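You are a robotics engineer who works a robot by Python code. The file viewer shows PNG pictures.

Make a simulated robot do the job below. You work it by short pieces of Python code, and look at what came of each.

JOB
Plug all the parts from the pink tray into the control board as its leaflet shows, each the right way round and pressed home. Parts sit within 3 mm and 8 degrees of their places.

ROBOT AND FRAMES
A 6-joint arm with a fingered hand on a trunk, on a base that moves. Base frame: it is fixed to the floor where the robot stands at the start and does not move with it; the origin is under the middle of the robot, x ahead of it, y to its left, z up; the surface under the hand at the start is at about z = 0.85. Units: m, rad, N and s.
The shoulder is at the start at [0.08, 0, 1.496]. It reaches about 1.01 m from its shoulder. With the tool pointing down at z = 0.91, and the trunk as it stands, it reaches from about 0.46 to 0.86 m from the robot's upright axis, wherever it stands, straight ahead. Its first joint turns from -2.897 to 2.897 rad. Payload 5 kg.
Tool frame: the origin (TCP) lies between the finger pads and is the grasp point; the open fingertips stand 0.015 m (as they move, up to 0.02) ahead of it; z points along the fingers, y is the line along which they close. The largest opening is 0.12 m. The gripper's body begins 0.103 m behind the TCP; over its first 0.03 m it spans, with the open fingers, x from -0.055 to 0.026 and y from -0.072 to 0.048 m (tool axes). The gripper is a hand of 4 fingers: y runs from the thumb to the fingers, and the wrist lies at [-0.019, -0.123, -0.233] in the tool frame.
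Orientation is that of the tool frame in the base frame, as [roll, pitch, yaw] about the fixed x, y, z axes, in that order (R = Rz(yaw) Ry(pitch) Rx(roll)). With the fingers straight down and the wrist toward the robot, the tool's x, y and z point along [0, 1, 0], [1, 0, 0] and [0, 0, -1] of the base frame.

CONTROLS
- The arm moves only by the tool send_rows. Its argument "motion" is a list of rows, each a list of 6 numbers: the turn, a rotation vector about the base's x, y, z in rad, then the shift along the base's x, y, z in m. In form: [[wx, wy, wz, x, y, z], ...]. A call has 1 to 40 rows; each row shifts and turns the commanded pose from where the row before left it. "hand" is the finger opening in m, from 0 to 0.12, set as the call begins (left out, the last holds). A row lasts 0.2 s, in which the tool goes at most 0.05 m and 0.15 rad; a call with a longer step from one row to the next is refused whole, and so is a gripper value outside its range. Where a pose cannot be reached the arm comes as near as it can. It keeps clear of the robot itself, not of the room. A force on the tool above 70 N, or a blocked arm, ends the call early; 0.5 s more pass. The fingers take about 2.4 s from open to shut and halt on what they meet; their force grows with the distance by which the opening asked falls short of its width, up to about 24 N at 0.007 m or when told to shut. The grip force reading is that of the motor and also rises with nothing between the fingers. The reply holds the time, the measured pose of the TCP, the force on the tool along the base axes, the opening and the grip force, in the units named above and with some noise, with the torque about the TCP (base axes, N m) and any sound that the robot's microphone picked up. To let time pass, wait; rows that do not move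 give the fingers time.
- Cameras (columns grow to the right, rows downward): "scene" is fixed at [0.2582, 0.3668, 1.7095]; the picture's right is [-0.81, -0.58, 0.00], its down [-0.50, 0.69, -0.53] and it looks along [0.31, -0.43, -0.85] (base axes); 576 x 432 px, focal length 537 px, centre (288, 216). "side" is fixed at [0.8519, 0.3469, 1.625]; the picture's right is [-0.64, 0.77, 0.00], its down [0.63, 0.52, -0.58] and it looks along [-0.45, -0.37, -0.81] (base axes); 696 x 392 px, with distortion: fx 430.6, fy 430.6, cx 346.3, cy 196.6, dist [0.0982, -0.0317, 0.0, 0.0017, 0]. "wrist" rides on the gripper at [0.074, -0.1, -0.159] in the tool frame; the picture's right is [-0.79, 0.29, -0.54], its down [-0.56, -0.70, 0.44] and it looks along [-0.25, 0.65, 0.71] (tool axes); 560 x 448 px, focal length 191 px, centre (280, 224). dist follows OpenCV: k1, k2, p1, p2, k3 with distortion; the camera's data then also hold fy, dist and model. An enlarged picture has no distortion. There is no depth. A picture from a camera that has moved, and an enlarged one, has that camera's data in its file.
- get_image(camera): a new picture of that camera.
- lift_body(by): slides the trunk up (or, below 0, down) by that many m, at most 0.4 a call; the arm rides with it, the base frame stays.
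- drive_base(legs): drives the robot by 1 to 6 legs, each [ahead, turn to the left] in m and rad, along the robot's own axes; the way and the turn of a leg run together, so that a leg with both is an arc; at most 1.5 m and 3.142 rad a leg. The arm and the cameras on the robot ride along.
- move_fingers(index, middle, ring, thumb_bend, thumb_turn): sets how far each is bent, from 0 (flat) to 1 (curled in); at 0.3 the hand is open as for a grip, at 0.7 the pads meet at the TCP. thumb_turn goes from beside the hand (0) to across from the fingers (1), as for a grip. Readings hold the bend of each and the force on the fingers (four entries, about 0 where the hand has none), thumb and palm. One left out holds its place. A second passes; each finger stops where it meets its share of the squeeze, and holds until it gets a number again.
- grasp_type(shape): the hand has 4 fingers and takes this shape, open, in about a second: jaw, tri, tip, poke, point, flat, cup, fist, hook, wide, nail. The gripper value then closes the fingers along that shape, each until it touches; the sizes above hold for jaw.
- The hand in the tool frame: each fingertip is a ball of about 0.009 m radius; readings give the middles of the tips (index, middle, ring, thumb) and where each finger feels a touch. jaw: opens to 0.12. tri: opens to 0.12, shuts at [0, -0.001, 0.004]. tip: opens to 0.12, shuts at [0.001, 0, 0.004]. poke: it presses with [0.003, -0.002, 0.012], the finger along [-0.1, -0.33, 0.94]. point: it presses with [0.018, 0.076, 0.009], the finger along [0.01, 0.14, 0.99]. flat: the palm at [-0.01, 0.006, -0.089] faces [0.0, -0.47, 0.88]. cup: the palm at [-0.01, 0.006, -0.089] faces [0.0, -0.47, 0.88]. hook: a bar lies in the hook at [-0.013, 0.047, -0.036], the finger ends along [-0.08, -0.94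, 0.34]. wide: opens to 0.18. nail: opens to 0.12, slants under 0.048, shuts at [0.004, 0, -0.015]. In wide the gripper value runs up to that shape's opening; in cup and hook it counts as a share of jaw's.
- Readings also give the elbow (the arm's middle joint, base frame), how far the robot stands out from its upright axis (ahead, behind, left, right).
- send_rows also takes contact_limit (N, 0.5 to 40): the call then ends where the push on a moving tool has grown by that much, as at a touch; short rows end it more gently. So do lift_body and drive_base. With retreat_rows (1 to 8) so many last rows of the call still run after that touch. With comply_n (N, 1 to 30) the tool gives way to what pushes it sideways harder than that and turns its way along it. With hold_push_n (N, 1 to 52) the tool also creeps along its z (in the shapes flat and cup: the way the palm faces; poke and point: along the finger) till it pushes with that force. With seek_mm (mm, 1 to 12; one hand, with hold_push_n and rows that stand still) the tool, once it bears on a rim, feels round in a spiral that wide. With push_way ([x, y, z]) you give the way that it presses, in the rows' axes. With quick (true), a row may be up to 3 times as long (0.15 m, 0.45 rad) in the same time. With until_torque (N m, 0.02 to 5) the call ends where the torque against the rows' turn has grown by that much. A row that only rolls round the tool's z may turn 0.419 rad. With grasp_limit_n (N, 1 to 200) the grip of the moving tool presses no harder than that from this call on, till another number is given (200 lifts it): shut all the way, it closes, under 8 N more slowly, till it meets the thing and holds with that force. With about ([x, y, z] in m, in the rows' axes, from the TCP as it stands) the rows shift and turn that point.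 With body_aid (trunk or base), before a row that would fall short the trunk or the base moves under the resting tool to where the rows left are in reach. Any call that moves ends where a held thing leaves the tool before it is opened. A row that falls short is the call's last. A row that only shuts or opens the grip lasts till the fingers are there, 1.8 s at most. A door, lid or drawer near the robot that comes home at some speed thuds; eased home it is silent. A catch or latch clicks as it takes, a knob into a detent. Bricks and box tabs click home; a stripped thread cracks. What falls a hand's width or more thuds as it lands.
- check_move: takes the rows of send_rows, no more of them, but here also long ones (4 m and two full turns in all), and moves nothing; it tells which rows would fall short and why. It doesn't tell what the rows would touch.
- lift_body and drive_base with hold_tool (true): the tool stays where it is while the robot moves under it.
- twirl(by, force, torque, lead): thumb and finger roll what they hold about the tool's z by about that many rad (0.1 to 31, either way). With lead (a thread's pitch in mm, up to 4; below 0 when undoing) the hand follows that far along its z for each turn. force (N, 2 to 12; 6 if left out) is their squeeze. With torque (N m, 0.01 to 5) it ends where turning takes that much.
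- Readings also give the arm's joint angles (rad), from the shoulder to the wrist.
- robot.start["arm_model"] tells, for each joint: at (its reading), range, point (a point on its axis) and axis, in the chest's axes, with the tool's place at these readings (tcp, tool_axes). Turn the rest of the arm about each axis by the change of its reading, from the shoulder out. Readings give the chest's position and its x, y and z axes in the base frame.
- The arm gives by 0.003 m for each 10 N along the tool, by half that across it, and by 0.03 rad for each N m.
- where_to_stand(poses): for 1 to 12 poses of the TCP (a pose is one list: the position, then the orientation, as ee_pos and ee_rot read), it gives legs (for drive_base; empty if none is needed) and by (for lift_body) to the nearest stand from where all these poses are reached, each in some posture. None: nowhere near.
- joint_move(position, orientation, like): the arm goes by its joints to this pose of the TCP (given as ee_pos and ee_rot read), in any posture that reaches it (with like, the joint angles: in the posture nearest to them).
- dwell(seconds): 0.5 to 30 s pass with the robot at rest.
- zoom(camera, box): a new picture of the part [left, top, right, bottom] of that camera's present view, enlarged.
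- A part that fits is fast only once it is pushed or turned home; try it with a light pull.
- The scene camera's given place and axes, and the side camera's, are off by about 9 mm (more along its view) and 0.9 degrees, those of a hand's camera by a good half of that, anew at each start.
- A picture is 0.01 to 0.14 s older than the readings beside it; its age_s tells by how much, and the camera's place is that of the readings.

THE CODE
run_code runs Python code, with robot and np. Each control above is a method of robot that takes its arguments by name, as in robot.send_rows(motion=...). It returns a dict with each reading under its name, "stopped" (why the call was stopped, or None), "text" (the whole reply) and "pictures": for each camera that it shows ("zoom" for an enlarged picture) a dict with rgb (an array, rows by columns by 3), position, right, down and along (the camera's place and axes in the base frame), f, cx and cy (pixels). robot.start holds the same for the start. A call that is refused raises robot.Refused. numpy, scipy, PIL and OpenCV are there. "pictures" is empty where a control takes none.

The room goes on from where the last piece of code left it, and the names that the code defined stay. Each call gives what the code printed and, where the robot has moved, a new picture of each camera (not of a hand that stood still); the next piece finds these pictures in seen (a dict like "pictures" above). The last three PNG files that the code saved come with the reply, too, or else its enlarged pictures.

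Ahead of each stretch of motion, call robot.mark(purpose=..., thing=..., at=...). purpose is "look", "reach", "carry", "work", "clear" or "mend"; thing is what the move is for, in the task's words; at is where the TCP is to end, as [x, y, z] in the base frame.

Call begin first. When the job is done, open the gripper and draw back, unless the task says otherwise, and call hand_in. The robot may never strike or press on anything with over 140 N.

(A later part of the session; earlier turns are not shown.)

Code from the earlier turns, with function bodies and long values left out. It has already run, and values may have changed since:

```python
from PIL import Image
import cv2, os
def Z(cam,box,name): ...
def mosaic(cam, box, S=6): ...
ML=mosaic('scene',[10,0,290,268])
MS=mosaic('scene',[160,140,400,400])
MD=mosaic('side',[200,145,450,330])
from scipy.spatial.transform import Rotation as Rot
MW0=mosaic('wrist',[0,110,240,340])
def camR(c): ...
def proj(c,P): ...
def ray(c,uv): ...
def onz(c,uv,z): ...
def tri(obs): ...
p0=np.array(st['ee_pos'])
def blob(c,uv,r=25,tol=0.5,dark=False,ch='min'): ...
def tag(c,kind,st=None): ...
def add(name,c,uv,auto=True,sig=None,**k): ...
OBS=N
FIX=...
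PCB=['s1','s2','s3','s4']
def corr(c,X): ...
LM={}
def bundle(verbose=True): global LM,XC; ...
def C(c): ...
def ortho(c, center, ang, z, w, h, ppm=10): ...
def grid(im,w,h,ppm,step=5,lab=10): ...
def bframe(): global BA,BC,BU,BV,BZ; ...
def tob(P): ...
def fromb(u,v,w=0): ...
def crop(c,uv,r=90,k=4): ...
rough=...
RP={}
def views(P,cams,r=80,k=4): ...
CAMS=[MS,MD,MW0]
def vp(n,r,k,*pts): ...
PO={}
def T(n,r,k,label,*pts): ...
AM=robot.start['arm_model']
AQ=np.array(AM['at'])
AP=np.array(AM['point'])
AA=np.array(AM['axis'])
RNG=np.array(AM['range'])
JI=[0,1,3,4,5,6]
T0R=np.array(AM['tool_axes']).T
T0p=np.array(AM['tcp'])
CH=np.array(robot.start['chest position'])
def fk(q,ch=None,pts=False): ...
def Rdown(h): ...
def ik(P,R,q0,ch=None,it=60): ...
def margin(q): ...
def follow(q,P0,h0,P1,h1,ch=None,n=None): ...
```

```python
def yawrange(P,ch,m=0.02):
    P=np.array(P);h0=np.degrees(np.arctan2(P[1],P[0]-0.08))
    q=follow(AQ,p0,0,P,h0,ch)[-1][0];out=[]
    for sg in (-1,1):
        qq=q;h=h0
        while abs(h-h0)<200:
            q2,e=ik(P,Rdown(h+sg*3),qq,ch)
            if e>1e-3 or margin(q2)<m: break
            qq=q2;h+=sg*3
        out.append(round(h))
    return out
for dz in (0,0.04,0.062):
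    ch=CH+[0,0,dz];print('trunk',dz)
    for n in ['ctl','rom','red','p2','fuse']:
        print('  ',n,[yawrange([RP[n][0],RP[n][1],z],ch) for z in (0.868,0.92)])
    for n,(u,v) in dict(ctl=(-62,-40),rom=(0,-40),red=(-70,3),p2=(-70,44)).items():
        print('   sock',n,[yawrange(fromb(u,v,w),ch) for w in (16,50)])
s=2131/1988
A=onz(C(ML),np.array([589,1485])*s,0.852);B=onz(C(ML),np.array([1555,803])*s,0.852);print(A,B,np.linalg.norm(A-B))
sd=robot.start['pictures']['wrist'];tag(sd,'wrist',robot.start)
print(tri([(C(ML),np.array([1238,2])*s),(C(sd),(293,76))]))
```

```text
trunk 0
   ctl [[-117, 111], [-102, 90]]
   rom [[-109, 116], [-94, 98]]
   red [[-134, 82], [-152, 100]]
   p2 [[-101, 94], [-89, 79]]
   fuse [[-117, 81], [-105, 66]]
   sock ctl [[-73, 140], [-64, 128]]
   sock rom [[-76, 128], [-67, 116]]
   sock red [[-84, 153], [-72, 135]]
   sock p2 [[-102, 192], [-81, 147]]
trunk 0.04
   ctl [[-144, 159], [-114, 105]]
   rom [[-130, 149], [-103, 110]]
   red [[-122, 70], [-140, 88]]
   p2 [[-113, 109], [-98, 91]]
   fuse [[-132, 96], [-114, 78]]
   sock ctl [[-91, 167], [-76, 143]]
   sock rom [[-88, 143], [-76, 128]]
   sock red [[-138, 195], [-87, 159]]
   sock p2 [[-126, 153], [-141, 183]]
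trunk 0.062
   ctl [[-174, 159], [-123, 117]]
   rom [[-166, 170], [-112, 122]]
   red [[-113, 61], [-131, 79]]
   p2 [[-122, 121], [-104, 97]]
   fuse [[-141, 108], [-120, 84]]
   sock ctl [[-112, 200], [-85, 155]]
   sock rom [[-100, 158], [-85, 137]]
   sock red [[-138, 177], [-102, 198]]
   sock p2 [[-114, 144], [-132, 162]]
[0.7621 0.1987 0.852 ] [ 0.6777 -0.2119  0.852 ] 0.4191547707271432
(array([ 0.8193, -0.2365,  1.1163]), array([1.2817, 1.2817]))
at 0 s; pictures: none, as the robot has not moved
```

```python
ST=dict(robot.start)
def upd(r,show=True):
    global ST
    ST=r
    if show:
        P=np.array(r['ee_pos']);R=Rot.from_euler('xyz',r['ee_rot']).as_matrix()
        print('t',r['clock'],'P',P,'head %.2f'%np.degrees(np.arctan2(R[1,1],R[0,1])),'tilt',np.degrees(R[:2,2]).round(2),'F',r['contact_force'],'M',r['moment'],'open',r['opening'],'grip',r['grip_force'],'stopped',r['stopped'])
    return r
def pose(r=None):
    r=r or ST
    return np.array(r['ee_pos'],float),Rot.from_euler('xyz',r['ee_rot']).as_matrix()
def head(R=None,near=0):
    R=pose()[1] if R is None else R
    h=np.degrees(np.arctan2(R[1,1],R[0,1])); return h+360*np.round((near-h)/360)
def rows_of(poses,start=None):
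    P,R=start or pose();rows=[]
    for p,r in poses:
        rows.append(np.r_[Rot.from_matrix(r@R.T).as_rotvec(),p-P].tolist());P,R=p,r
    return rows
def plan(wps,h0=None,vmax=0.045,wmax=0.14,blend=0.02,v0=0.4,v1=0.2,Rend=None,start=None):
    """wps: [(pos,heading)], smooth poses, one per row"""
    P,R=start or pose();h0=head(R,near=wps[0][1]) if h0 is None else head(R,near=h0)
    K=np.array([np.r_[P,h0]]+[np.r_[p,h] for p,h in wps])
    cost=lambda d: np.maximum(np.linalg.norm(d[...,:3],axis=-1)/vmax,np.abs(np.radians(d[...,3]))/wmax)
    pts=[K[0]]
    for i in range(1,len(K)-1):
        a,b,c=K[i-1],K[i],K[i+1]
        fa=min(0.5,blend/max(np.linalg.norm((b-a)[:3]),1e-6));fb=min(0.5,blend/max(np.linalg.norm((c-b)[:3]),1e-6))
        A=b+(a-b)*fa;B=b+(c-b)*fb
        for s in np.linspace(0,1,12): pts.append((1-s)**2*A+2*s*(1-s)*b+s*s*B)
    pts.append(K[-1]);pts=np.array(pts)
    S=np.r_[0,np.cumsum(cost(np.diff(pts,axis=0))+1e-9)];L=S[-1]
    n=1
    while True:
        i=np.arange(n);sp=np.minimum(1,np.minimum(v0+0.35*i,v1+0.25*(n-1-i)))
        if sp.sum()>=L: break
        n+=1
    ss=np.cumsum(sp)/sp.sum()*L
    X=np.array([np.interp(ss,S,pts[:,k]) for k in range(4)]).T
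    E0=Rot.from_matrix(Rdown(h0).T@R).as_rotvec()
    E1=np.zeros(3) if Rend is None else Rot.from_matrix(Rdown(K[-1,3]).T@Rend).as_rotvec()
    return [(x[:3],Rdown(x[3])@Rot.from_rotvec(E0*(1-s/L)+E1*s/L).as_matrix()) for x,s in zip(X,ss)]
a=np.array([0.524,-0.067,0.868]);b=fromb(-62,-40,14);c=np.array([0.5176,-0.008,0.868]);d=fromb(0,-40,12);up=np.array([0,0,0.04])
seq=[(a+up,-80),(a,-80),(a+up,-80),((a+b)/2+up,0),(b+up,78.5),(b,78.5),(b+up,78.5),((b+c)/2+up,-15),(c+up,-109),(c,-109),(c+up,-109),((c+d)/2+up,-15),(d+up,78.5),(d,78.5)]
r=robot.check_move(motion=rows_of([(p,Rdown(h)) for p,h in seq]));print(r['text'])
```

```text
would fall short: row 9, 11, 12 (row 9: joint 5 at its end (1 is at the shoulder); short by 0.011 m and 0.175 rad; another posture of the arm reaches the last pose; with body_aid the robot looks for a place from which the rows are in reach)
fingertips at the last pose, as now bent (base frame): [[0.47, 0.23, 0.881], [0.491, 0.226, 0.88], [0.513, 0.222, 0.885], [0.45, 0.094, 0.883]]
at 0 s; pictures: scene, wrist, side
```

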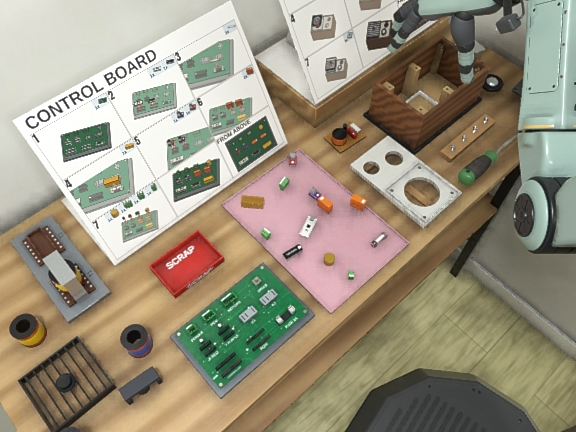

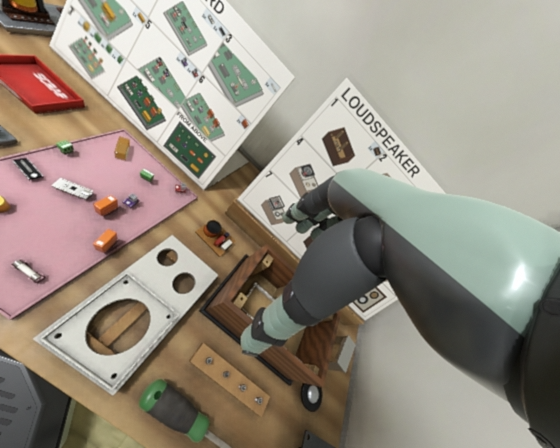

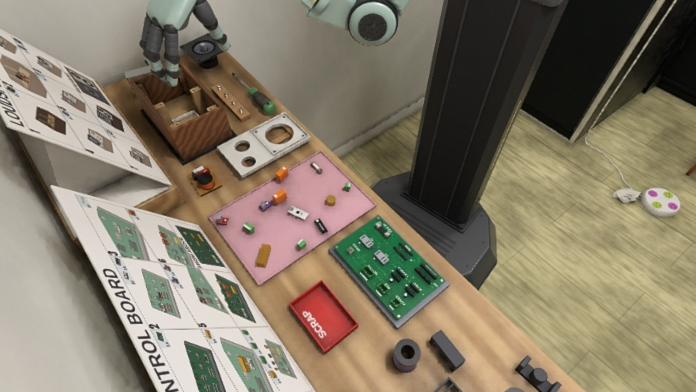

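```python
PO['ctl','a']=vp('ctl',100,3,(306,108),(712,283));PO['ctl','c']=vp('ctl',100,3,(299,499),(1100,313));PO['ctl','b']=vp('ctl',100,3,(465,170),(793,173),(1712,481));PO['ctl','d']=vp('ctl',100,3,(137,434),(1023,427),(1265,107))
T('red',60,5,'p1',(208,188),(753,368));T('red',60,5,'p4',(400,192),(1645,394))
T('rom',100,3,'b',(487,857),(877,759));T('rom',100,3,'d',(117,937),(922,1026),(1474,706))
T('rel2',100,3,'a',(212,201),(796,352),(1702,203));T('rel2',100,3,'b',(447,316),(940,208),(1442,464));T('rel2',100,3,'c',(393,401),(1016,248),(1274,405));T('rel2',100,3,'d',(155,284),(872,394),(1552,134))
T('knob',100,3,'t',(303,908),(902,903))
T('p2',60,5,'s1',(261,1459),(862,1519));T('p2',60,5,'s2',(347,1466),(872,1465));T('p2',60,5,'w1',(227,1578),(961,1549));T('p2',60,5,'w2',(376,1587),(978,1457))
T('p3',100,3,'w1',(292,1432),(823,1513),(1638,1518));T('p3',100,3,'w2',(390,1511),(917,1437),(1462,1576))
T('fuse',100,3,'a',(211,1578),(972,1558));T('fuse',100,3,'b',(374,1438),(857,1439))
def PP(n,l): return tri([(C(c),u) for c,u in PO[n,l]])[0]
for l in 'abcd': print(PP('ctl',l))
def ang(d): return np.degrees(np.arctan2(d[1],d[0]))
def part_poses():
    global PT,ZF
    PT={}
    p=lambda l:PP(n,l)
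    n='ctl';PT[n]=((p('a')+p('b')+p('c')+p('d'))/4,ang(p('c')+p('d')-p('a')-p('b')))
    n='rom';h=ang(p('c')+p('d')-p('a')-p('b'));PT[n]=((p('a')+p('b')+p('c')+p('d'))/4,h)
    n='cover';PT[n]=((p('a')+p('b')+p('c')+p('d'))/4,ang(p('b')+p('c')-p('a')-p('d')))
    n='red';PT[n]=((p('p1')+p('p3')+p('p2')+p('p4'))/4,ang(p('p2')+p('p3')-p('p1')-p('p4')))
    n='pur';PT[n]=((p('p1')+p('p3'))/2,ang(p('p2')-p('p1')))
    n='rel1';PT[n]=((p('a')+p('b')+p('c')+p('d'))/4,ang(p('a')+p('d')-p('b')-p('c')))
    n='rel2';PT[n]=((p('a')+p('b')+p('c')+p('d'))/4,ang(p('b')+p('c')-p('a')-p('d')))
    n='knob';PT[n]=(p('t'),-101.5)
    for n,s1,s2 in (('p4','s1','s4'),('p3','s1','s3'),('p2','s1','s2')):
        sm=(p(s1)+p(s2))/2;wm=(p('w1')+p('w2'))/2;d=p('w1')-p('w2');y=np.array([-d[1],d[0],0]);y/=np.linalg.norm(y);y*=np.sign(y@(wm-sm))
        PT[n]=(wm-y*0.0057,ang(y)-90)
    ZF=np.mean([PP('rom','pin')[2],PP('rom','pin2')[2],PP('red','pin')[2],PP('cover','cb')[2],PP('cover','db')[2]])
part_poses()
for n in PT: print(n,PT[n][0],round(PT[n][1],1),'h',round((PT[n][0][2]-ZF)*1000,1))
ch=CH+[0,0,0.045]
for n in ['ctl','rom','red','pur','cover','p4','p2','fuse','rel2']:
    print('  ',n,[yawrange([RP[n][0],RP[n][1],z],ch) for z in (0.868,0.92)])
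for n,(u,v) in dict(ctl=(-62,-40),rom=(0,-40),red=(-70,3),pur=(-32,3),p2=(-70,44)).items():
    print('   sock',n,[yawrange(fromb(u,v,w),ch) for w in (16,30,50)])
```

```text
red p1 [ 0.6492 -0.1784  0.8645] [0.03 0.03]
red p4 [ 0.6386 -0.1858  0.8644] [0.02 0.02]
rom b [ 0.5052 -0.0228  0.8625] [0.15 0.15]
rom d [0.5297 0.0062 0.863 ] [0.58 0.5  0.24]
rel2 a [ 0.4902 -0.1656  0.8844] [0.26 0.22 0.14]
rel2 b [ 0.4627 -0.1677  0.885 ] [0.2  0.13 0.28]
rel2 c [ 0.4614 -0.1559  0.8845] [0.29 0.27 0.21]
rel2 d [ 0.4892 -0.1535  0.8844] [0.02 0.28 0.27]
knob t [ 0.4557 -0.0336  0.8703] [0.06 0.06]
p2 s1 [ 0.4097 -0.0287  0.8745] [0.01 0.01]
p2 s2 [ 0.4054 -0.0312  0.8746] [0.02 0.02]
p2 w1 [ 0.4072 -0.0212  0.8744] [0.08 0.08]
p2 w2 [ 0.3999 -0.0257  0.8746] [0.01 0.01]
p3 w1 [ 0.5835 -0.0121  0.8748] [0.28 0.24 0.16]
p3 w2 [ 0.5695 -0.0106  0.8747] [0.21 0.33 0.48]
fuse a [ 0.4077 -0.1081  0.8646] [0. 0.]
fuse b [ 0.4027 -0.132   0.8652] [0.4 0.4]
[ 0.5373 -0.0861  0.8642]
[ 0.5196 -0.0896  0.8642]
[ 0.5111 -0.0474  0.8641]
[ 0.5287 -0.0437  0.8642]
ctl [ 0.5242 -0.0667  0.8642] 101.5 h 9.4
rom [ 0.5176 -0.0084  0.8624] 70.6 h 7.7
cover [ 0.6415 -0.0485  0.8718] -149.5 h 17.1
red [ 0.6388 -0.1748  0.8644] 125.3 h 9.7
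pur [ 0.5565 -0.1345  0.8643] 176.9 h 9.6
rel1 [ 0.5235 -0.1202  0.8851] -7.2 h 30.3
rel2 [ 0.4759 -0.1607  0.8846] -175.4 h 29.9
knob [ 0.4557 -0.0336  0.8703] -101.5 h 15.5
p4 [ 0.6166 -0.1172  0.8748] -85.3 h 20.0
p3 [ 0.5771 -0.0056  0.8747] -186.2 h 20.0
p2 [ 0.4065 -0.0283  0.8745] 31.3 h 19.8
   ctl [[-153, 162], [-117, 108]]
   rom [[-133, 158], [-106, 113]]
   red [[-119, 67], [-137, 85]]
   pur [[-178, 128], [-133, 134]]
   cover [[-119, 91], [-137, 109]]
   p4 [[-132, 90], [-156, 114]]
   p2 [[-116, 112], [-98, 94]]
   fuse [[-132, 99], [-117, 78]]
   rel2 [[-151, 125], [-124, 89]]
   sock ctl [[-94, 173], [-85, 158], [-79, 146]]
   sock rom [[-91, 146], [-85, 140], [-79, 131]]
   sock red [[-138, 195], [-105, 198], [-90, 165]]
   sock pur [[-109, 194], [-97, 164], [-88, 146]]
   sock p2 [[-120, 153], [-129, 159], [-141, 177]]
at 0 s; pictures: none, as the robot has not moved
```

```python
g=PT['ctl'][0].copy(); hov=np.array([g[0],g[1],0.915])
robot.mark(purpose='reach',thing='controller',at=[float(g[0]),float(g[1]),0.869])
r=upd(robot.lift_body(by=0.045))
r=upd(robot.grasp_type(shape='tip')); print(r['text'])
ps=plan([(np.array([0.515,-0.10,0.99]),-65),(hov,-78.5)],blend=0.06)
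print(len(ps))
r=upd(robot.send_rows(motion=rows_of(ps),hand=0.060)); print(r['text']); print(hov)
```

```text
t 1.1 P [ 0.4798 -0.3551  1.1226] head -0.05 tilt [-0.15  0.06] F [0.4, -0.2, -0.1] M [0.0, 0.0, -0.01] open 0.1194 grip 0.1 stopped None
t 2.0 P [ 0.4782 -0.3538  1.124 ] head -0.05 tilt [-0.03  0.06] F [0.1, 0.5, -0.3] M [-0.03, -0.02, -0.01] open 0.113 grip 0.1 stopped None
clock: 2.0
ee_pos: [0.4782, -0.3538, 1.124]
ee_rot: [-3.141, -0.001, 1.57]
contact_force: [0.1, 0.5, -0.3]
moment: [-0.03, -0.02, -0.01]
opening: 0.113
grip_force: 0.1
shape: tip
bend: [0.31, 0.92, 0.92, 0.3, 0.97]
finger forces: [0.0, 0.0, 0.1, 0.0, 0.0, 0.0]
fingertips: [[0.0014, 0.068, 0.0019], [-0.0105, -0.0033, -0.0539], [-0.0331, -0.0078, -0.0603], [0.0004, -0.0702, 0.0024]]
joint angles: [0.934, 0.353, 0.0, 1.906, 0.52, -1.803, -0.693]
elbow: [0.1825, -0.143, 1.1714]
trunk travel left (down, up): [-0.82, 0.02]
robot x, y, heading: [-0.0022, -0.0012, 0.001]
stands out: [0.558, 0.296, 0.338, 0.428]
chest position: [-0.0008, 0.0001, 1.54]
chest axes: [[1.0, 0.0, 0.0001], [0.0, 1.0, 0.0001], [-0.0001, -0.0001, 1.0]]
13
t 5.1 P [ 0.5247 -0.0678  0.915 ] head -78.25 tilt [-0.18 -0.25] F [-0.2, -0.9, 0.3] M [0.01, -0.02, -0.01] open 0.0604 grip 0.0 stopped None
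clock: 5.1
ee_pos: [0.5247, -0.0678, 0.915]
ee_rot: [3.138, 0.004, 0.205]
contact_force: [-0.2, -0.9, 0.3]
moment: [0.01, -0.02, -0.01]
opening: 0.0604
grip_force: 0.0
shape: tip
bend: [0.5, 0.93, 0.95, 0.5, 1.0]
finger forces: [0.0, 0.0, 0.0, 0.0, 0.0, 0.1]
fingertips: [[0.0001, 0.0386, 0.0047], [-0.0112, -0.0038, -0.055], [-0.0334, -0.0087, -0.0664], [-0.0006, -0.0398, 0.0033]]
joint angles: [-0.124, 0.059, 0.0, 1.662, -0.649, -1.646, 1.414]
elbow: [0.1419, 0.0066, 1.136]
joints allow a turn about the tool's z of: [0.698, -3.316]
trunk travel left (down, up): [-0.82, 0.02]
robot x, y, heading: [-0.0022, -0.0012, 0.001]
stands out: [0.591, 0.296, 0.338, 0.338]
chest position: [-0.0005, 0.0003, 1.54]
chest axes: [[1.0, 0.0, -0.0002], [0.0, 1.0, -0.0001], [0.0002, 0.0001, 1.0]]
[ 0.5242 -0.0667  0.915 ]
at 5 s; pictures: scene, wrist, side
```

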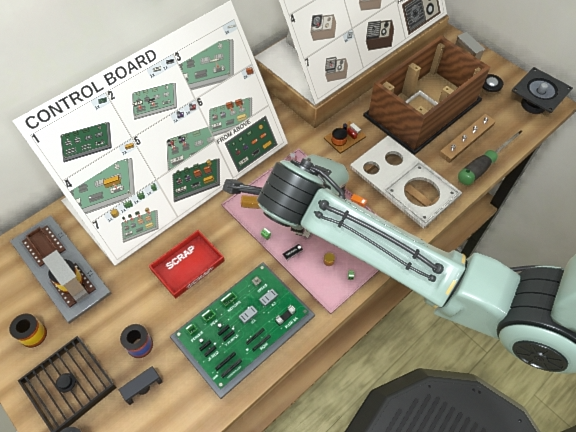

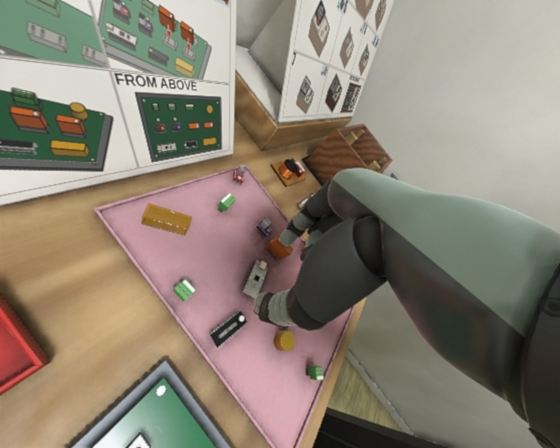

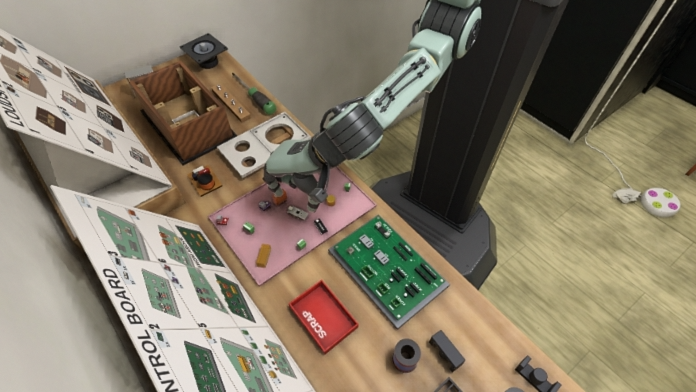

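```python
def still():
    return upd(robot.get_image(camera='wrist'),False) 
def shot(cam,P,size):
    # zoom centred on world point P, box width 'size' px of the plain picture
    if cam=='wrist':
        c=tag(dict(robot.get_image(camera='wrist')['pictures']['wrist']),'wrist',ST);W,H=560,448
    else:
        c=tag(dict(robot.start['pictures'][cam]),cam);W,H=(576,432) if cam=='scene' else (696,392)
    u=proj(C(c),P)
    if cam=='side':
        x=(u-[c['cx'],c['cy']])/c['f'];r2=x@x;u=x*(1+0.0982*r2-0.0317*r2*r2)*c['f']+[c['cx'],c['cy']]
    w=size;h=size*H/W
    x0=float(np.clip(u[0]-w/2,0,W-w));y0=float(np.clip(u[1]-h/2,0,H-h))
    r=robot.zoom(camera=cam,box=[x0,y0,x0+w,y0+h])
    return tag(dict(r['pictures']['zoom']),cam,ST if cam=='wrist' else None)
r=robot.get_image(camera='wrist');print(r.keys(),r.get('ee_pos'),r.get('ee_rot'),{k:v for k,v in r['pictures']['wrist'].items() if k!='rgb'})
MW1=tag(mosaic('wrist',[130,155,340,420]),'wrist',ST);Image.fromarray(MW1['rgb']).save('mw1.png')
P,R=pose();tips1=np.array(ST['fingertips'])@R.T+P
D1=shot('side',P+[0,0,0.0],116);S1=shot('scene',P,96)
print(proj(C(D1),tips1),proj(C(MW1),tips1))
Image.fromarray(cv2.resize(D1['rgb'],None,fx=2,fy=2,interpolation=cv2.INTER_CUBIC)).save('d1.png')
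```

```text
dict_keys(['stopped', 'text', 'taken', 'pictures']) None None {'position': array([0.5787, 0.0468, 1.0737]), 'right': array([-0.7118, -0.44  ,  0.5475]), 'down': array([-0.6927,  0.5691, -0.4431]), 'along': array([-0.1166, -0.6946, -0.7099]), 'f': 190.6, 'cx': 280.0, 'cy': 224.0, 'age_s': 0.038}
wrist 12 tiles (1657, 1567, 3) 1142.9 [1143, 1143, 1143, 1143]
[[253.2812 160.2252]
 [358.1149  76.1706]
 [403.5117  12.6399]
 [448.8244 243.6677]] [[ 952.2405  504.9582]
 [1185.7825  615.5584]
 [1363.0603  704.4738]
 [ 828.261   892.8161]]
at 5 s; pictures: mw1.png, d1.png
```

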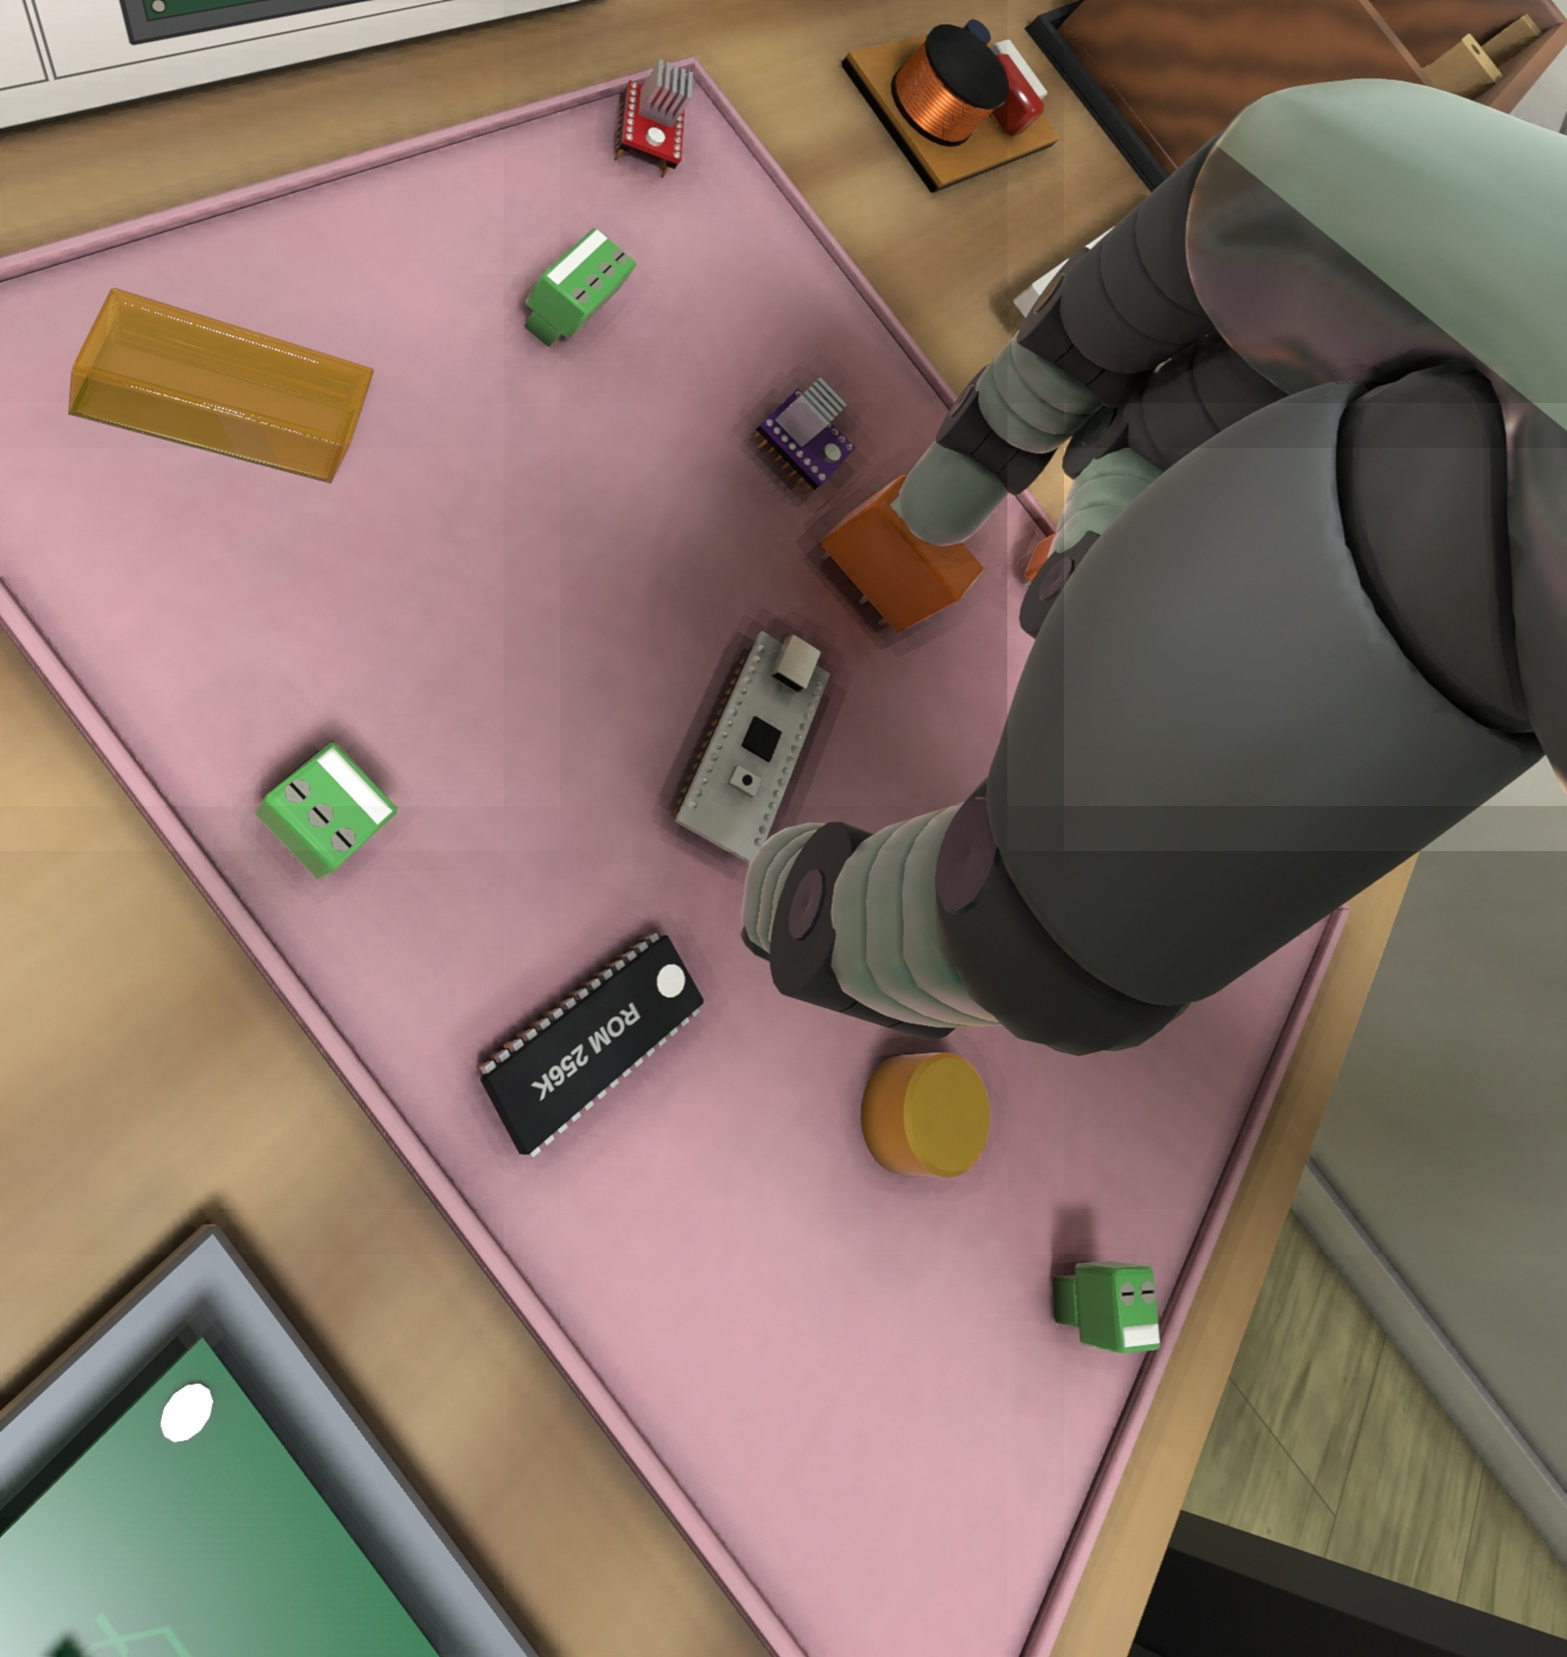

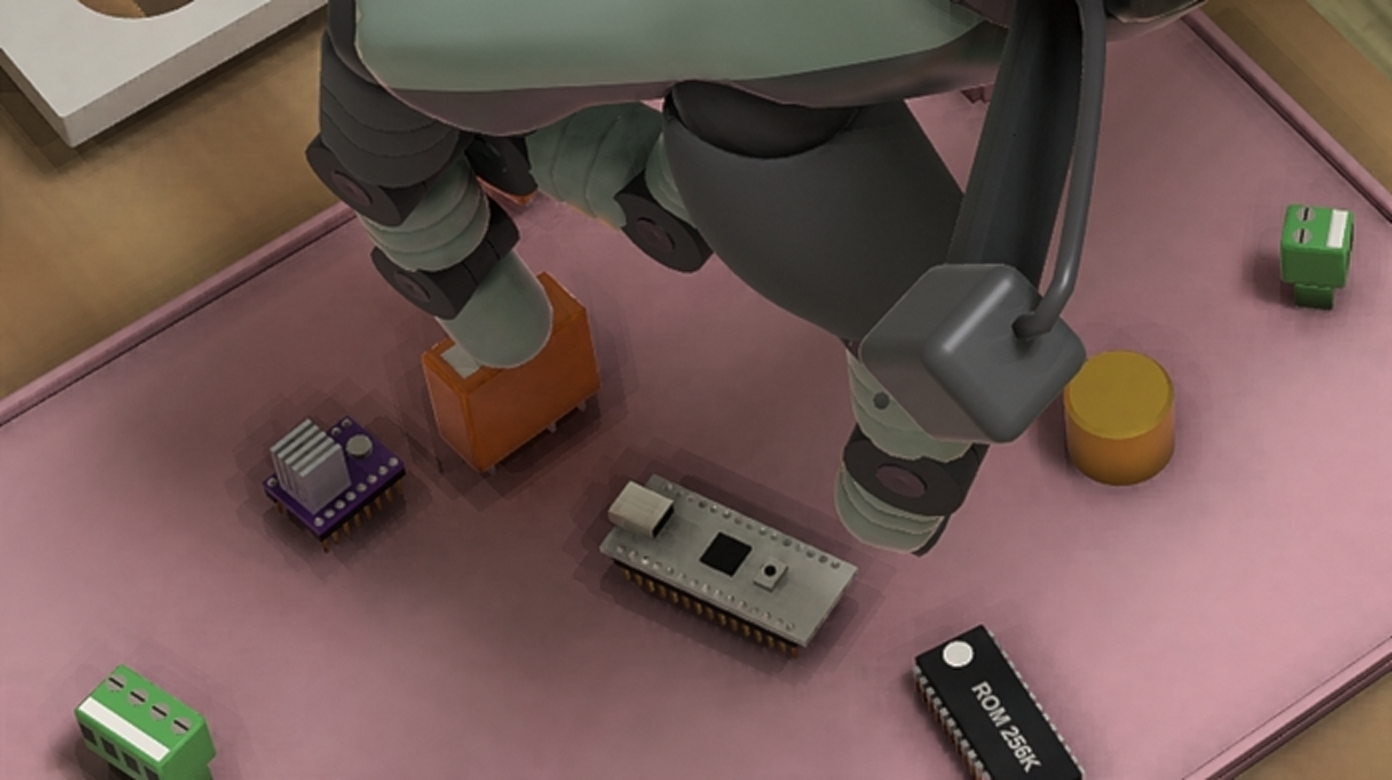

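```python
for n,uv in [('romdot',(671,981)),('red',(656,135)),('pur',(832,452))]: add(n,MW1,uv,r=26 if n=='romdot' else 14)
add('s1',MW1,(187,1412),r=42,tol=0.8,sig=1);add('cchip',MW1,(762,739),dark=True,r=28,sig=1)
def addPO(n,l,extra,sig=1.0):
    nm=n+'_'+l
    if not any(o[0]==nm for o in OBS):
        for c,u in PO[n,l]: OBS.append((nm,c,u,0.7))
    for c,u in extra: OBS.append((nm,c,np.array(u,float),sig))
addPO('p3','s1',[(MW1,(297.5,791.5))]);addPO('p3','s3',[(MW1,(343.5,839))]);addPO('p2','s1',[(MW1,(1128,1294.5))]);addPO('p2','s2',[(MW1,(1148,1292.5))])
addPO('p4','s4',[(MW1,(580.5,294.5))]);addPO('p4','s1',[(MW1,(621,257.5))]);addPO('ctl','btn',[(MW1,(747.5,780))])
FIX+= [(D1,(252,158),tips1[0],2.5),(MW1,(948,498),tips1[0],3)]
bundle();bframe();part_poses();print(BC,np.degrees(BA),ZF,[tob(LM[n]) for n in PCB])
P,R=pose()
for nm,a,b in [('DIP',(955,412),(417,293)),('PIP',(1048,293),(350,188)),('tDIP',(806,903),(901,481))]:
    X,e=tri([(C(MW1),a),(C(D1),np.array(b)/2)]);print(nm,R.T@(X-P)*1000,e)
for nm,o in [('c1',[(MS,(369,387)),(MD,(355,835)),(MW0,(745,114))]),('c2',[(MS,(1025,1041)),(MD,(1052,356))]),('c3',[(MS,(1497,618)),(MD,(719,33))]),('c4',[(MS,(833,52)),(MD,(52,425)),(MW0,(1187,523)),(MW1,(695,58))])]:
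    print(nm,*tri([(C(c),u) for c,u in o]))
g,h=PT['rom']
Image.fromarray(np.hstack([grid(ortho(c,g,np.radians(h),z,90,60,8),90,60,8) for c,z in ((MW1,ZF+0.003),(MS,ZF+0.003))])).save('o1.png')
```

```text
XC [[ -1.0102   4.0945   5.9643   1.9995  -4.2656 -13.6   ]
 [ -5.6193   6.2346   1.9624  -2.0788  -3.997   -1.613 ]
 [  4.5306  -0.7719  -0.1866   0.4468  -1.1289   1.7895]] 
sd [[1.5813 2.2113 2.1474 2.4274 1.6092 1.6746]
 [1.5212 2.2368 1.9969 2.0076 1.4659 1.6486]
 [2.1386 1.6954 1.9239 0.611  0.699  0.8306]] cost 14.935262580712845
dposes [[-0.0218  0.0439  0.6396 -0.0021  0.1299  0.0665]
 [ 0.0177  0.0109 -0.7184 -0.1248 -0.0332 -0.0646]]
capX [0.5374 0.2202 0.8787] [1.1004 0.8044 0.8058] [('sc', [-0.0, 0.0]), ('si', [-0.0, -0.0])]
capY [0.5298 0.1829 0.8787] [1.017  0.7672 0.8039] [('sc', [-0.0, -0.0]), ('si', [0.0, -0.0])]
cchip [ 0.5251 -0.066   0.8633] [0.4943 0.53   0.7031] [('sc', [0.0, -0.0]), ('si', [-0.1, 0.1]), ('wr', [-0.1, 0.0]), ('wr', [0.2, -0.2])]
ctl_btn [ 0.5232 -0.0567  0.8649] [0.5158 0.5437 0.7138] [('sc', [0.0, -0.1]), ('si', [0.2, 0.1]), ('wr', [0.0, -0.0]), ('wr', [0.1, -0.1])]
dR [0.4693 0.1866 0.8717] [1.0396 0.8469 0.7904] [('sc', [-0.1, -0.1]), ('si', [0.1, -0.1])]
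dX [0.5179 0.2098 0.8717] [1.0795 0.8135 0.7916] [('sc', [0.1, 0.0]), ('si', [-0.0, 0.1])]
dY [0.5103 0.1725 0.8717] [0.9973 0.7789 0.7898] [('sc', [0.1, -0.0]), ('si', [0.0, 0.1])]
hole1 [ 0.4387 -0.2215  0.8719] [0.479  0.7031 0.8173] [('sc', [0.0, -0.0]), ('si', [-0.0, 0.1]), ('wr', [-0.0, 0.1])]
hole2 [ 0.3593 -0.2052  0.8719] [0.5331 0.8531 0.8385] [('sc', [-0.4, -0.3]), ('wr', [-0.2, 0.4])]
hole3 [ 0.4225 -0.301   0.8719] [0.556  0.7837 0.8869] [('sc', [-0.2, 0.0]), ('wr', [0.1, 0.2])]
hole4 [ 0.3432 -0.2847  0.8719] [0.5973 0.8983 0.8817] [('si', [-0.5, 0.1]), ('wr', [-0.3, 0.1])]
p2_s1 [ 0.4098 -0.0273  0.8732] [0.647 0.764 0.72 ] [('sc', [-0.1, 0.1]), ('si', [0.0, -0.1]), ('wr', [0.0, -0.1])]
p2_s2 [ 0.4055 -0.0299  0.8732] [0.646  0.7708 0.719 ] [('sc', [0.1, -0.1]), ('si', [-0.0, 0.0]), ('wr', [-0.0, 0.1])]
p3_s1 [ 0.5836 -0.0028  0.8735] [0.6023 0.5174 0.7493] [('sc', [0.0, -0.1]), ('si', [0.6, 0.1]), ('wr', [-0.3, 0.3]), ('wr', [-0.2, -0.9])]
p3_s3 [ 0.5734 -0.0017  0.8736] [0.6054 0.5271 0.7456] [('sc', [-0.2, 0.2]), ('si', [-0.2, -0.3]), ('wr', [0.1, 0.0]), ('wr', [-0.0, 0.2])]
p4_s1 [ 0.6165 -0.124   0.8734] [0.3875 0.3969 0.7335] [('sc', [0.2, 0.2]), ('si', [0.2, -0.3]), ('wr', [0.2, -0.1]), ('wr', [-0.6, -0.1])]
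p4_s4 [ 0.6154 -0.1088  0.8735] [0.4089 0.407  0.7329] [('sc', [-0.2, 0.0]), ('si', [-0.2, 0.1]), ('wr', [0.1, -0.2]), ('wr', [0.4, 0.5])]
post1 [ 0.556  -0.3929  0.938 ] [0.5381 0.4767 0.7693] [('sc', [0.1, 0.3]), ('wr', [0.2, -0.2])]
post2 [ 0.5399 -0.4725  0.9379] [0.6648 0.646  0.7623] [('sc', [-0.0, 0.0]), ('si', [-0.0, -0.0])]
post3 [ 0.4603 -0.4563  0.9379] [0.6672 0.7354 0.7517] [('sc', [0.0, -0.1]), ('si', [0.1, 0.0])]
post4 [ 0.4765 -0.3767  0.9379] [0.4929 0.5495 0.693 ] [('wr', [-0.0, 0.0]), ('wr', [0.0, -0.0]), ('sc', [0.0, 0.0]), ('si', [-0.0, -0.0])]
pur [ 0.5507 -0.1334  0.8644] [0.3752 0.4485 0.7009] [('sc', [0.0, -0.2]), ('si', [-0.1, -0.2]), ('wr', [0.0, 0.1]), ('wr', [-0.3, 0.3])]
red [ 0.6364 -0.1688  0.8643] [0.3282 0.345  0.7132] [('sc', [-0.1, -0.1]), ('si', [-0.0, 0.4]), ('wr', [-0.1, -0.2]), ('wr', [0.5, 0.0])]
rel1 [ 0.5334 -0.1204  0.8837] [0.3979 0.4768 0.6705] [('sc', [-0.1, 0.1]), ('si', [-0.1, 0.0]), ('wr', [-0.0, 0.1])]
rel2 [ 0.4671 -0.1608  0.8837] [0.3885 0.5761 0.6656] [('sc', [0.1, -0.1]), ('si', [-0.1, 0.0]), ('wr', [-0.1, -0.1])]
romdot [ 0.5135 -0.0205  0.8616] [0.5834 0.5811 0.7147] [('sc', [-0.1, -0.0]), ('si', [0.1, 0.1]), ('wr', [0.0, 0.0]), ('wr', [0.1, 0.0])]
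s1 [0.5397 0.0561 0.8725] [0.733  0.6126 0.7517] [('sc', [-0.0, -0.0]), ('si', [0.1, -0.2]), ('wr', [-0.2, -0.1])]
s2 [0.4318 0.0782 0.8725] [0.8237 0.8049 0.7576] [('sc', [-0.0, -0.2]), ('si', [0.2, -0.1])]
s3 [0.4678 0.2549 0.8726] [1.1924 0.9264 0.7652] [('sc', [0.1, 0.0]), ('si', [-0.0, 0.1])]
s4 [0.5758 0.2328 0.8726] [1.1281 0.79   0.7648] [('sc', [0.0, 0.2]), ('si', [-0.2, 0.0])]
fix [[1.5, -0.7], [-0.1, -0.7], [1.0, -0.0], [-0.2, 0.0], [0.0, -0.7], [-1.6, -0.2], [0.2, -1.0], [0.4, 1.5]]
[0.5038 0.1555 0.8717] -101.53686321449499 0.8533478410752593 [array([90.1667, 55.1092,  0.8722]), array([ 90.1547, -55.1092,   0.8659]), array([-90.1528, -55.121 ,   0.8877]), array([-90.1685,  55.121 ,   0.8932])]
DIP [10.8518 47.699  -7.6962] [0.0107 0.0107]
PIP [ 16.263   51.7232 -40.9607] [0.0374 0.0374]
tDIP [ 11.4489 -50.0225 -18.1376] [0.0794 0.0794]
c1 [ 0.6912 -0.0105  0.8557] [0.3979 0.3135 0.3621]
c2 [0.3974 0.0491 0.855 ] [0.3791 0.3791]
c3 [ 0.3567 -0.1507  0.8549] [0.086 0.086]
c4 [ 0.6506 -0.211   0.855 ] [0.2726 0.5415 0.3115 0.7305]
at 5 s; pictures: o1.png
```

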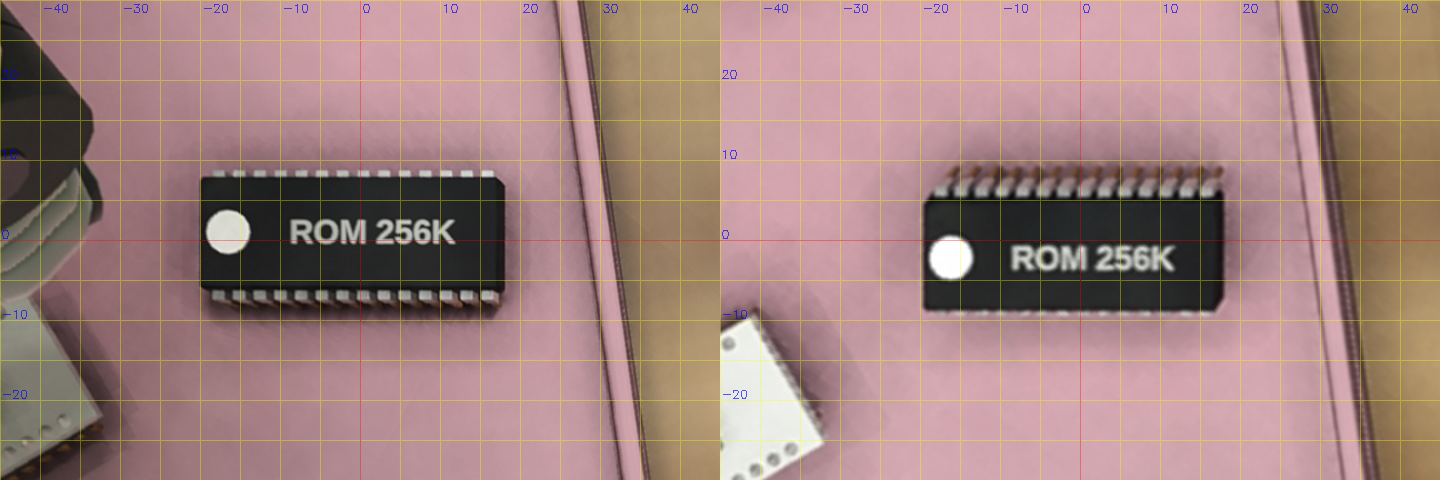

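```python
CH=np.array(ST['chest position'])
q=np.array(ST['joint angles']);print(fk(q)[0],pose()[0])
def yr(P,ch,m=0.02):
    P=np.array(P);h0=np.degrees(np.arctan2(P[1],P[0]-0.08))
    q=follow(np.array(ST['joint angles']),pose()[0],head(),P,h0,ch)[-1][0];out=[]
    for sg in (-1,1):
        qq=q;h=h0
        while abs(h-h0)<200:
            q2,e=ik(P,Rdown(h+sg*2),qq,ch)
            if e>1e-3 or margin(q2)<m: break
            qq=q2;h+=sg*2
        out.append(round(h))
    return out
for cz in (1.54,1.559):
    ch=np.array([0,0,cz]);print(cz)
    print(' rom',[yr([0.5183,-0.007,z],ch) for z in (0.867,0.875,0.885,0.895,0.91)])
    print(' ctl sock',[yr(fromb(-62,-40,w),ch) for w in (16,22,26,32,45)])
    print(' rom sock',[yr(fromb(0,-40,w),ch) for w in (13,20,26,32,45)])
    print(' red sock',[yr(fromb(-74,3,w),ch) for w in (24,30,36,45)])
    print(' red',[yr([0.642,-0.178,z],ch) for z in (0.875,0.9)])
```

```text
[ 0.5238 -0.067   0.9158] [ 0.5247 -0.0678  0.915 ]
1.54
 rom [[-135, 159], [-127, 145], [-121, 135], [-115, 127], [-109, 117]]
 ctl sock [[-95, 175], [-91, 167], [-89, 163], [-85, 157], [-81, 149]]
 rom sock [[-93, 149], [-89, 145], [-87, 143], [-85, 139], [-81, 133]]
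 red sock [[-139, 197], [-139, 197], [-103, 197], [-95, 189]]
 red [[-122, 68], [-130, 76]]
1.559
 rom [[-167, 169], [-167, 169], [-135, 161], [-127, 143], [-117, 129]]
 ctl sock [[-137, 199], [-107, 199], [-103, 193], [-97, 179], [-89, 163]]
 rom sock [[-103, 165], [-99, 159], [-95, 153], [-93, 149], [-87, 143]]
 red sock [[-137, 179], [-139, 193], [-139, 197], [-139, 197]]
 red [[-116, 62], [-124, 70]]
at 5 s; pictures: none, as the robot has not moved
```

```python
g,h=PT['ctl'];print(g,h)
robot.mark(purpose='reach',thing='controller',at=[float(g[0]),float(g[1]),0.8675])
r=upd(robot.lift_body(by=0.019))
tgt=np.array([g[0],g[1],0.880])
ps=plan([(tgt+[0,0,0.022],h-90-8),(tgt,h-90)],blend=0.01)
r=upd(robot.send_rows(motion=rows_of(ps),hand=0.030));print(tgt,h-90,r['fingertips'],r['chest position'],r['joint angles'])
def look(P,names=('wrist','scene','side'),ws=93.4,k=1):
    out={}
    for n in names: out[n]=shot(n,P,{'wrist':ws,'scene':96,'side':116}[n])
    return out
def panel(V,P,fn,draw=None,half=0.035,size=700):
    ims=[];global VIEW
    VIEW=[]
    for n,c in V.items():
        cc=C(c);u=proj(cc,P);dist=np.linalg.norm(np.array(P)-cc['position']);ca=(np.array(P)-cc['position'])@cc['along']/dist
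        r=half*cc['f']/dist/ca**1.5;k=size/(2*r)
        M=np.array([[k,0,size/2-k*u[0]+0.5*(k-1)],[0,k,size/2-k*u[1]+0.5*(k-1)]])
        im=cv2.warpAffine(c['rgb'],M,(size,size),flags=cv2.INTER_CUBIC)
        v=dict(cc);v.update(f=cc['f']*k,cx=size/2+k*(cc['cx']-u[0]),cy=size/2+k*(cc['cy']-u[1]),rgb=im.copy(),src=c,k=k,u=u,size=size)
        VIEW.append(v)
        if draw: draw(im,v)
        ims.append(im)
    out=np.hstack(ims)
    if fn: Image.fromarray(out).save(fn)
    return out
def dtips(im,v):
    P,R=pose()
    for t in (0,3):
        X=P+R@np.array(ST['fingertips'][t]);u=proj(v,X);rr=0.009*v['f']/((X-v['position'])@v['along'])
        cv2.circle(im,(int(u[0]*16),int(u[1]*16)),int(rr*16),(255,255,0),1,cv2.LINE_AA,4)
V=look(g);panel(V,g+[0,0,0.005],'p.png',dtips);
```

```text
[ 0.525  -0.0655  0.8628] 101.46344878103392
t 6.0 P [ 0.5231 -0.0658  0.9334] head -78.14 tilt [-0.32 -0.16] F [0.3, 0.5, 0.2] M [0.02, 0.0, 0.02] open 0.0604 grip 0.0 stopped None
t 9.3 P [ 0.5268 -0.0662  0.8801] head 11.07 tilt [-0.08 -0.07] F [-0.4, 0.2, 0.9] M [0.01, -0.01, 0.02] open 0.0286 grip 0.1 stopped None
[ 0.525  -0.0655  0.88  ] 11.463448781033918 [[0.0009, 0.0241, 0.005], [-0.0114, -0.0046, -0.0555], [-0.0327, -0.0091, -0.0649], [0.0005, -0.0249, 0.0046]] [-0.0003, -0.0002, 1.559] [0.321, -0.075, 0.0, 1.653, 0.353, -1.028, -0.613]
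at 9 s; pictures: scene, wrist, side
```

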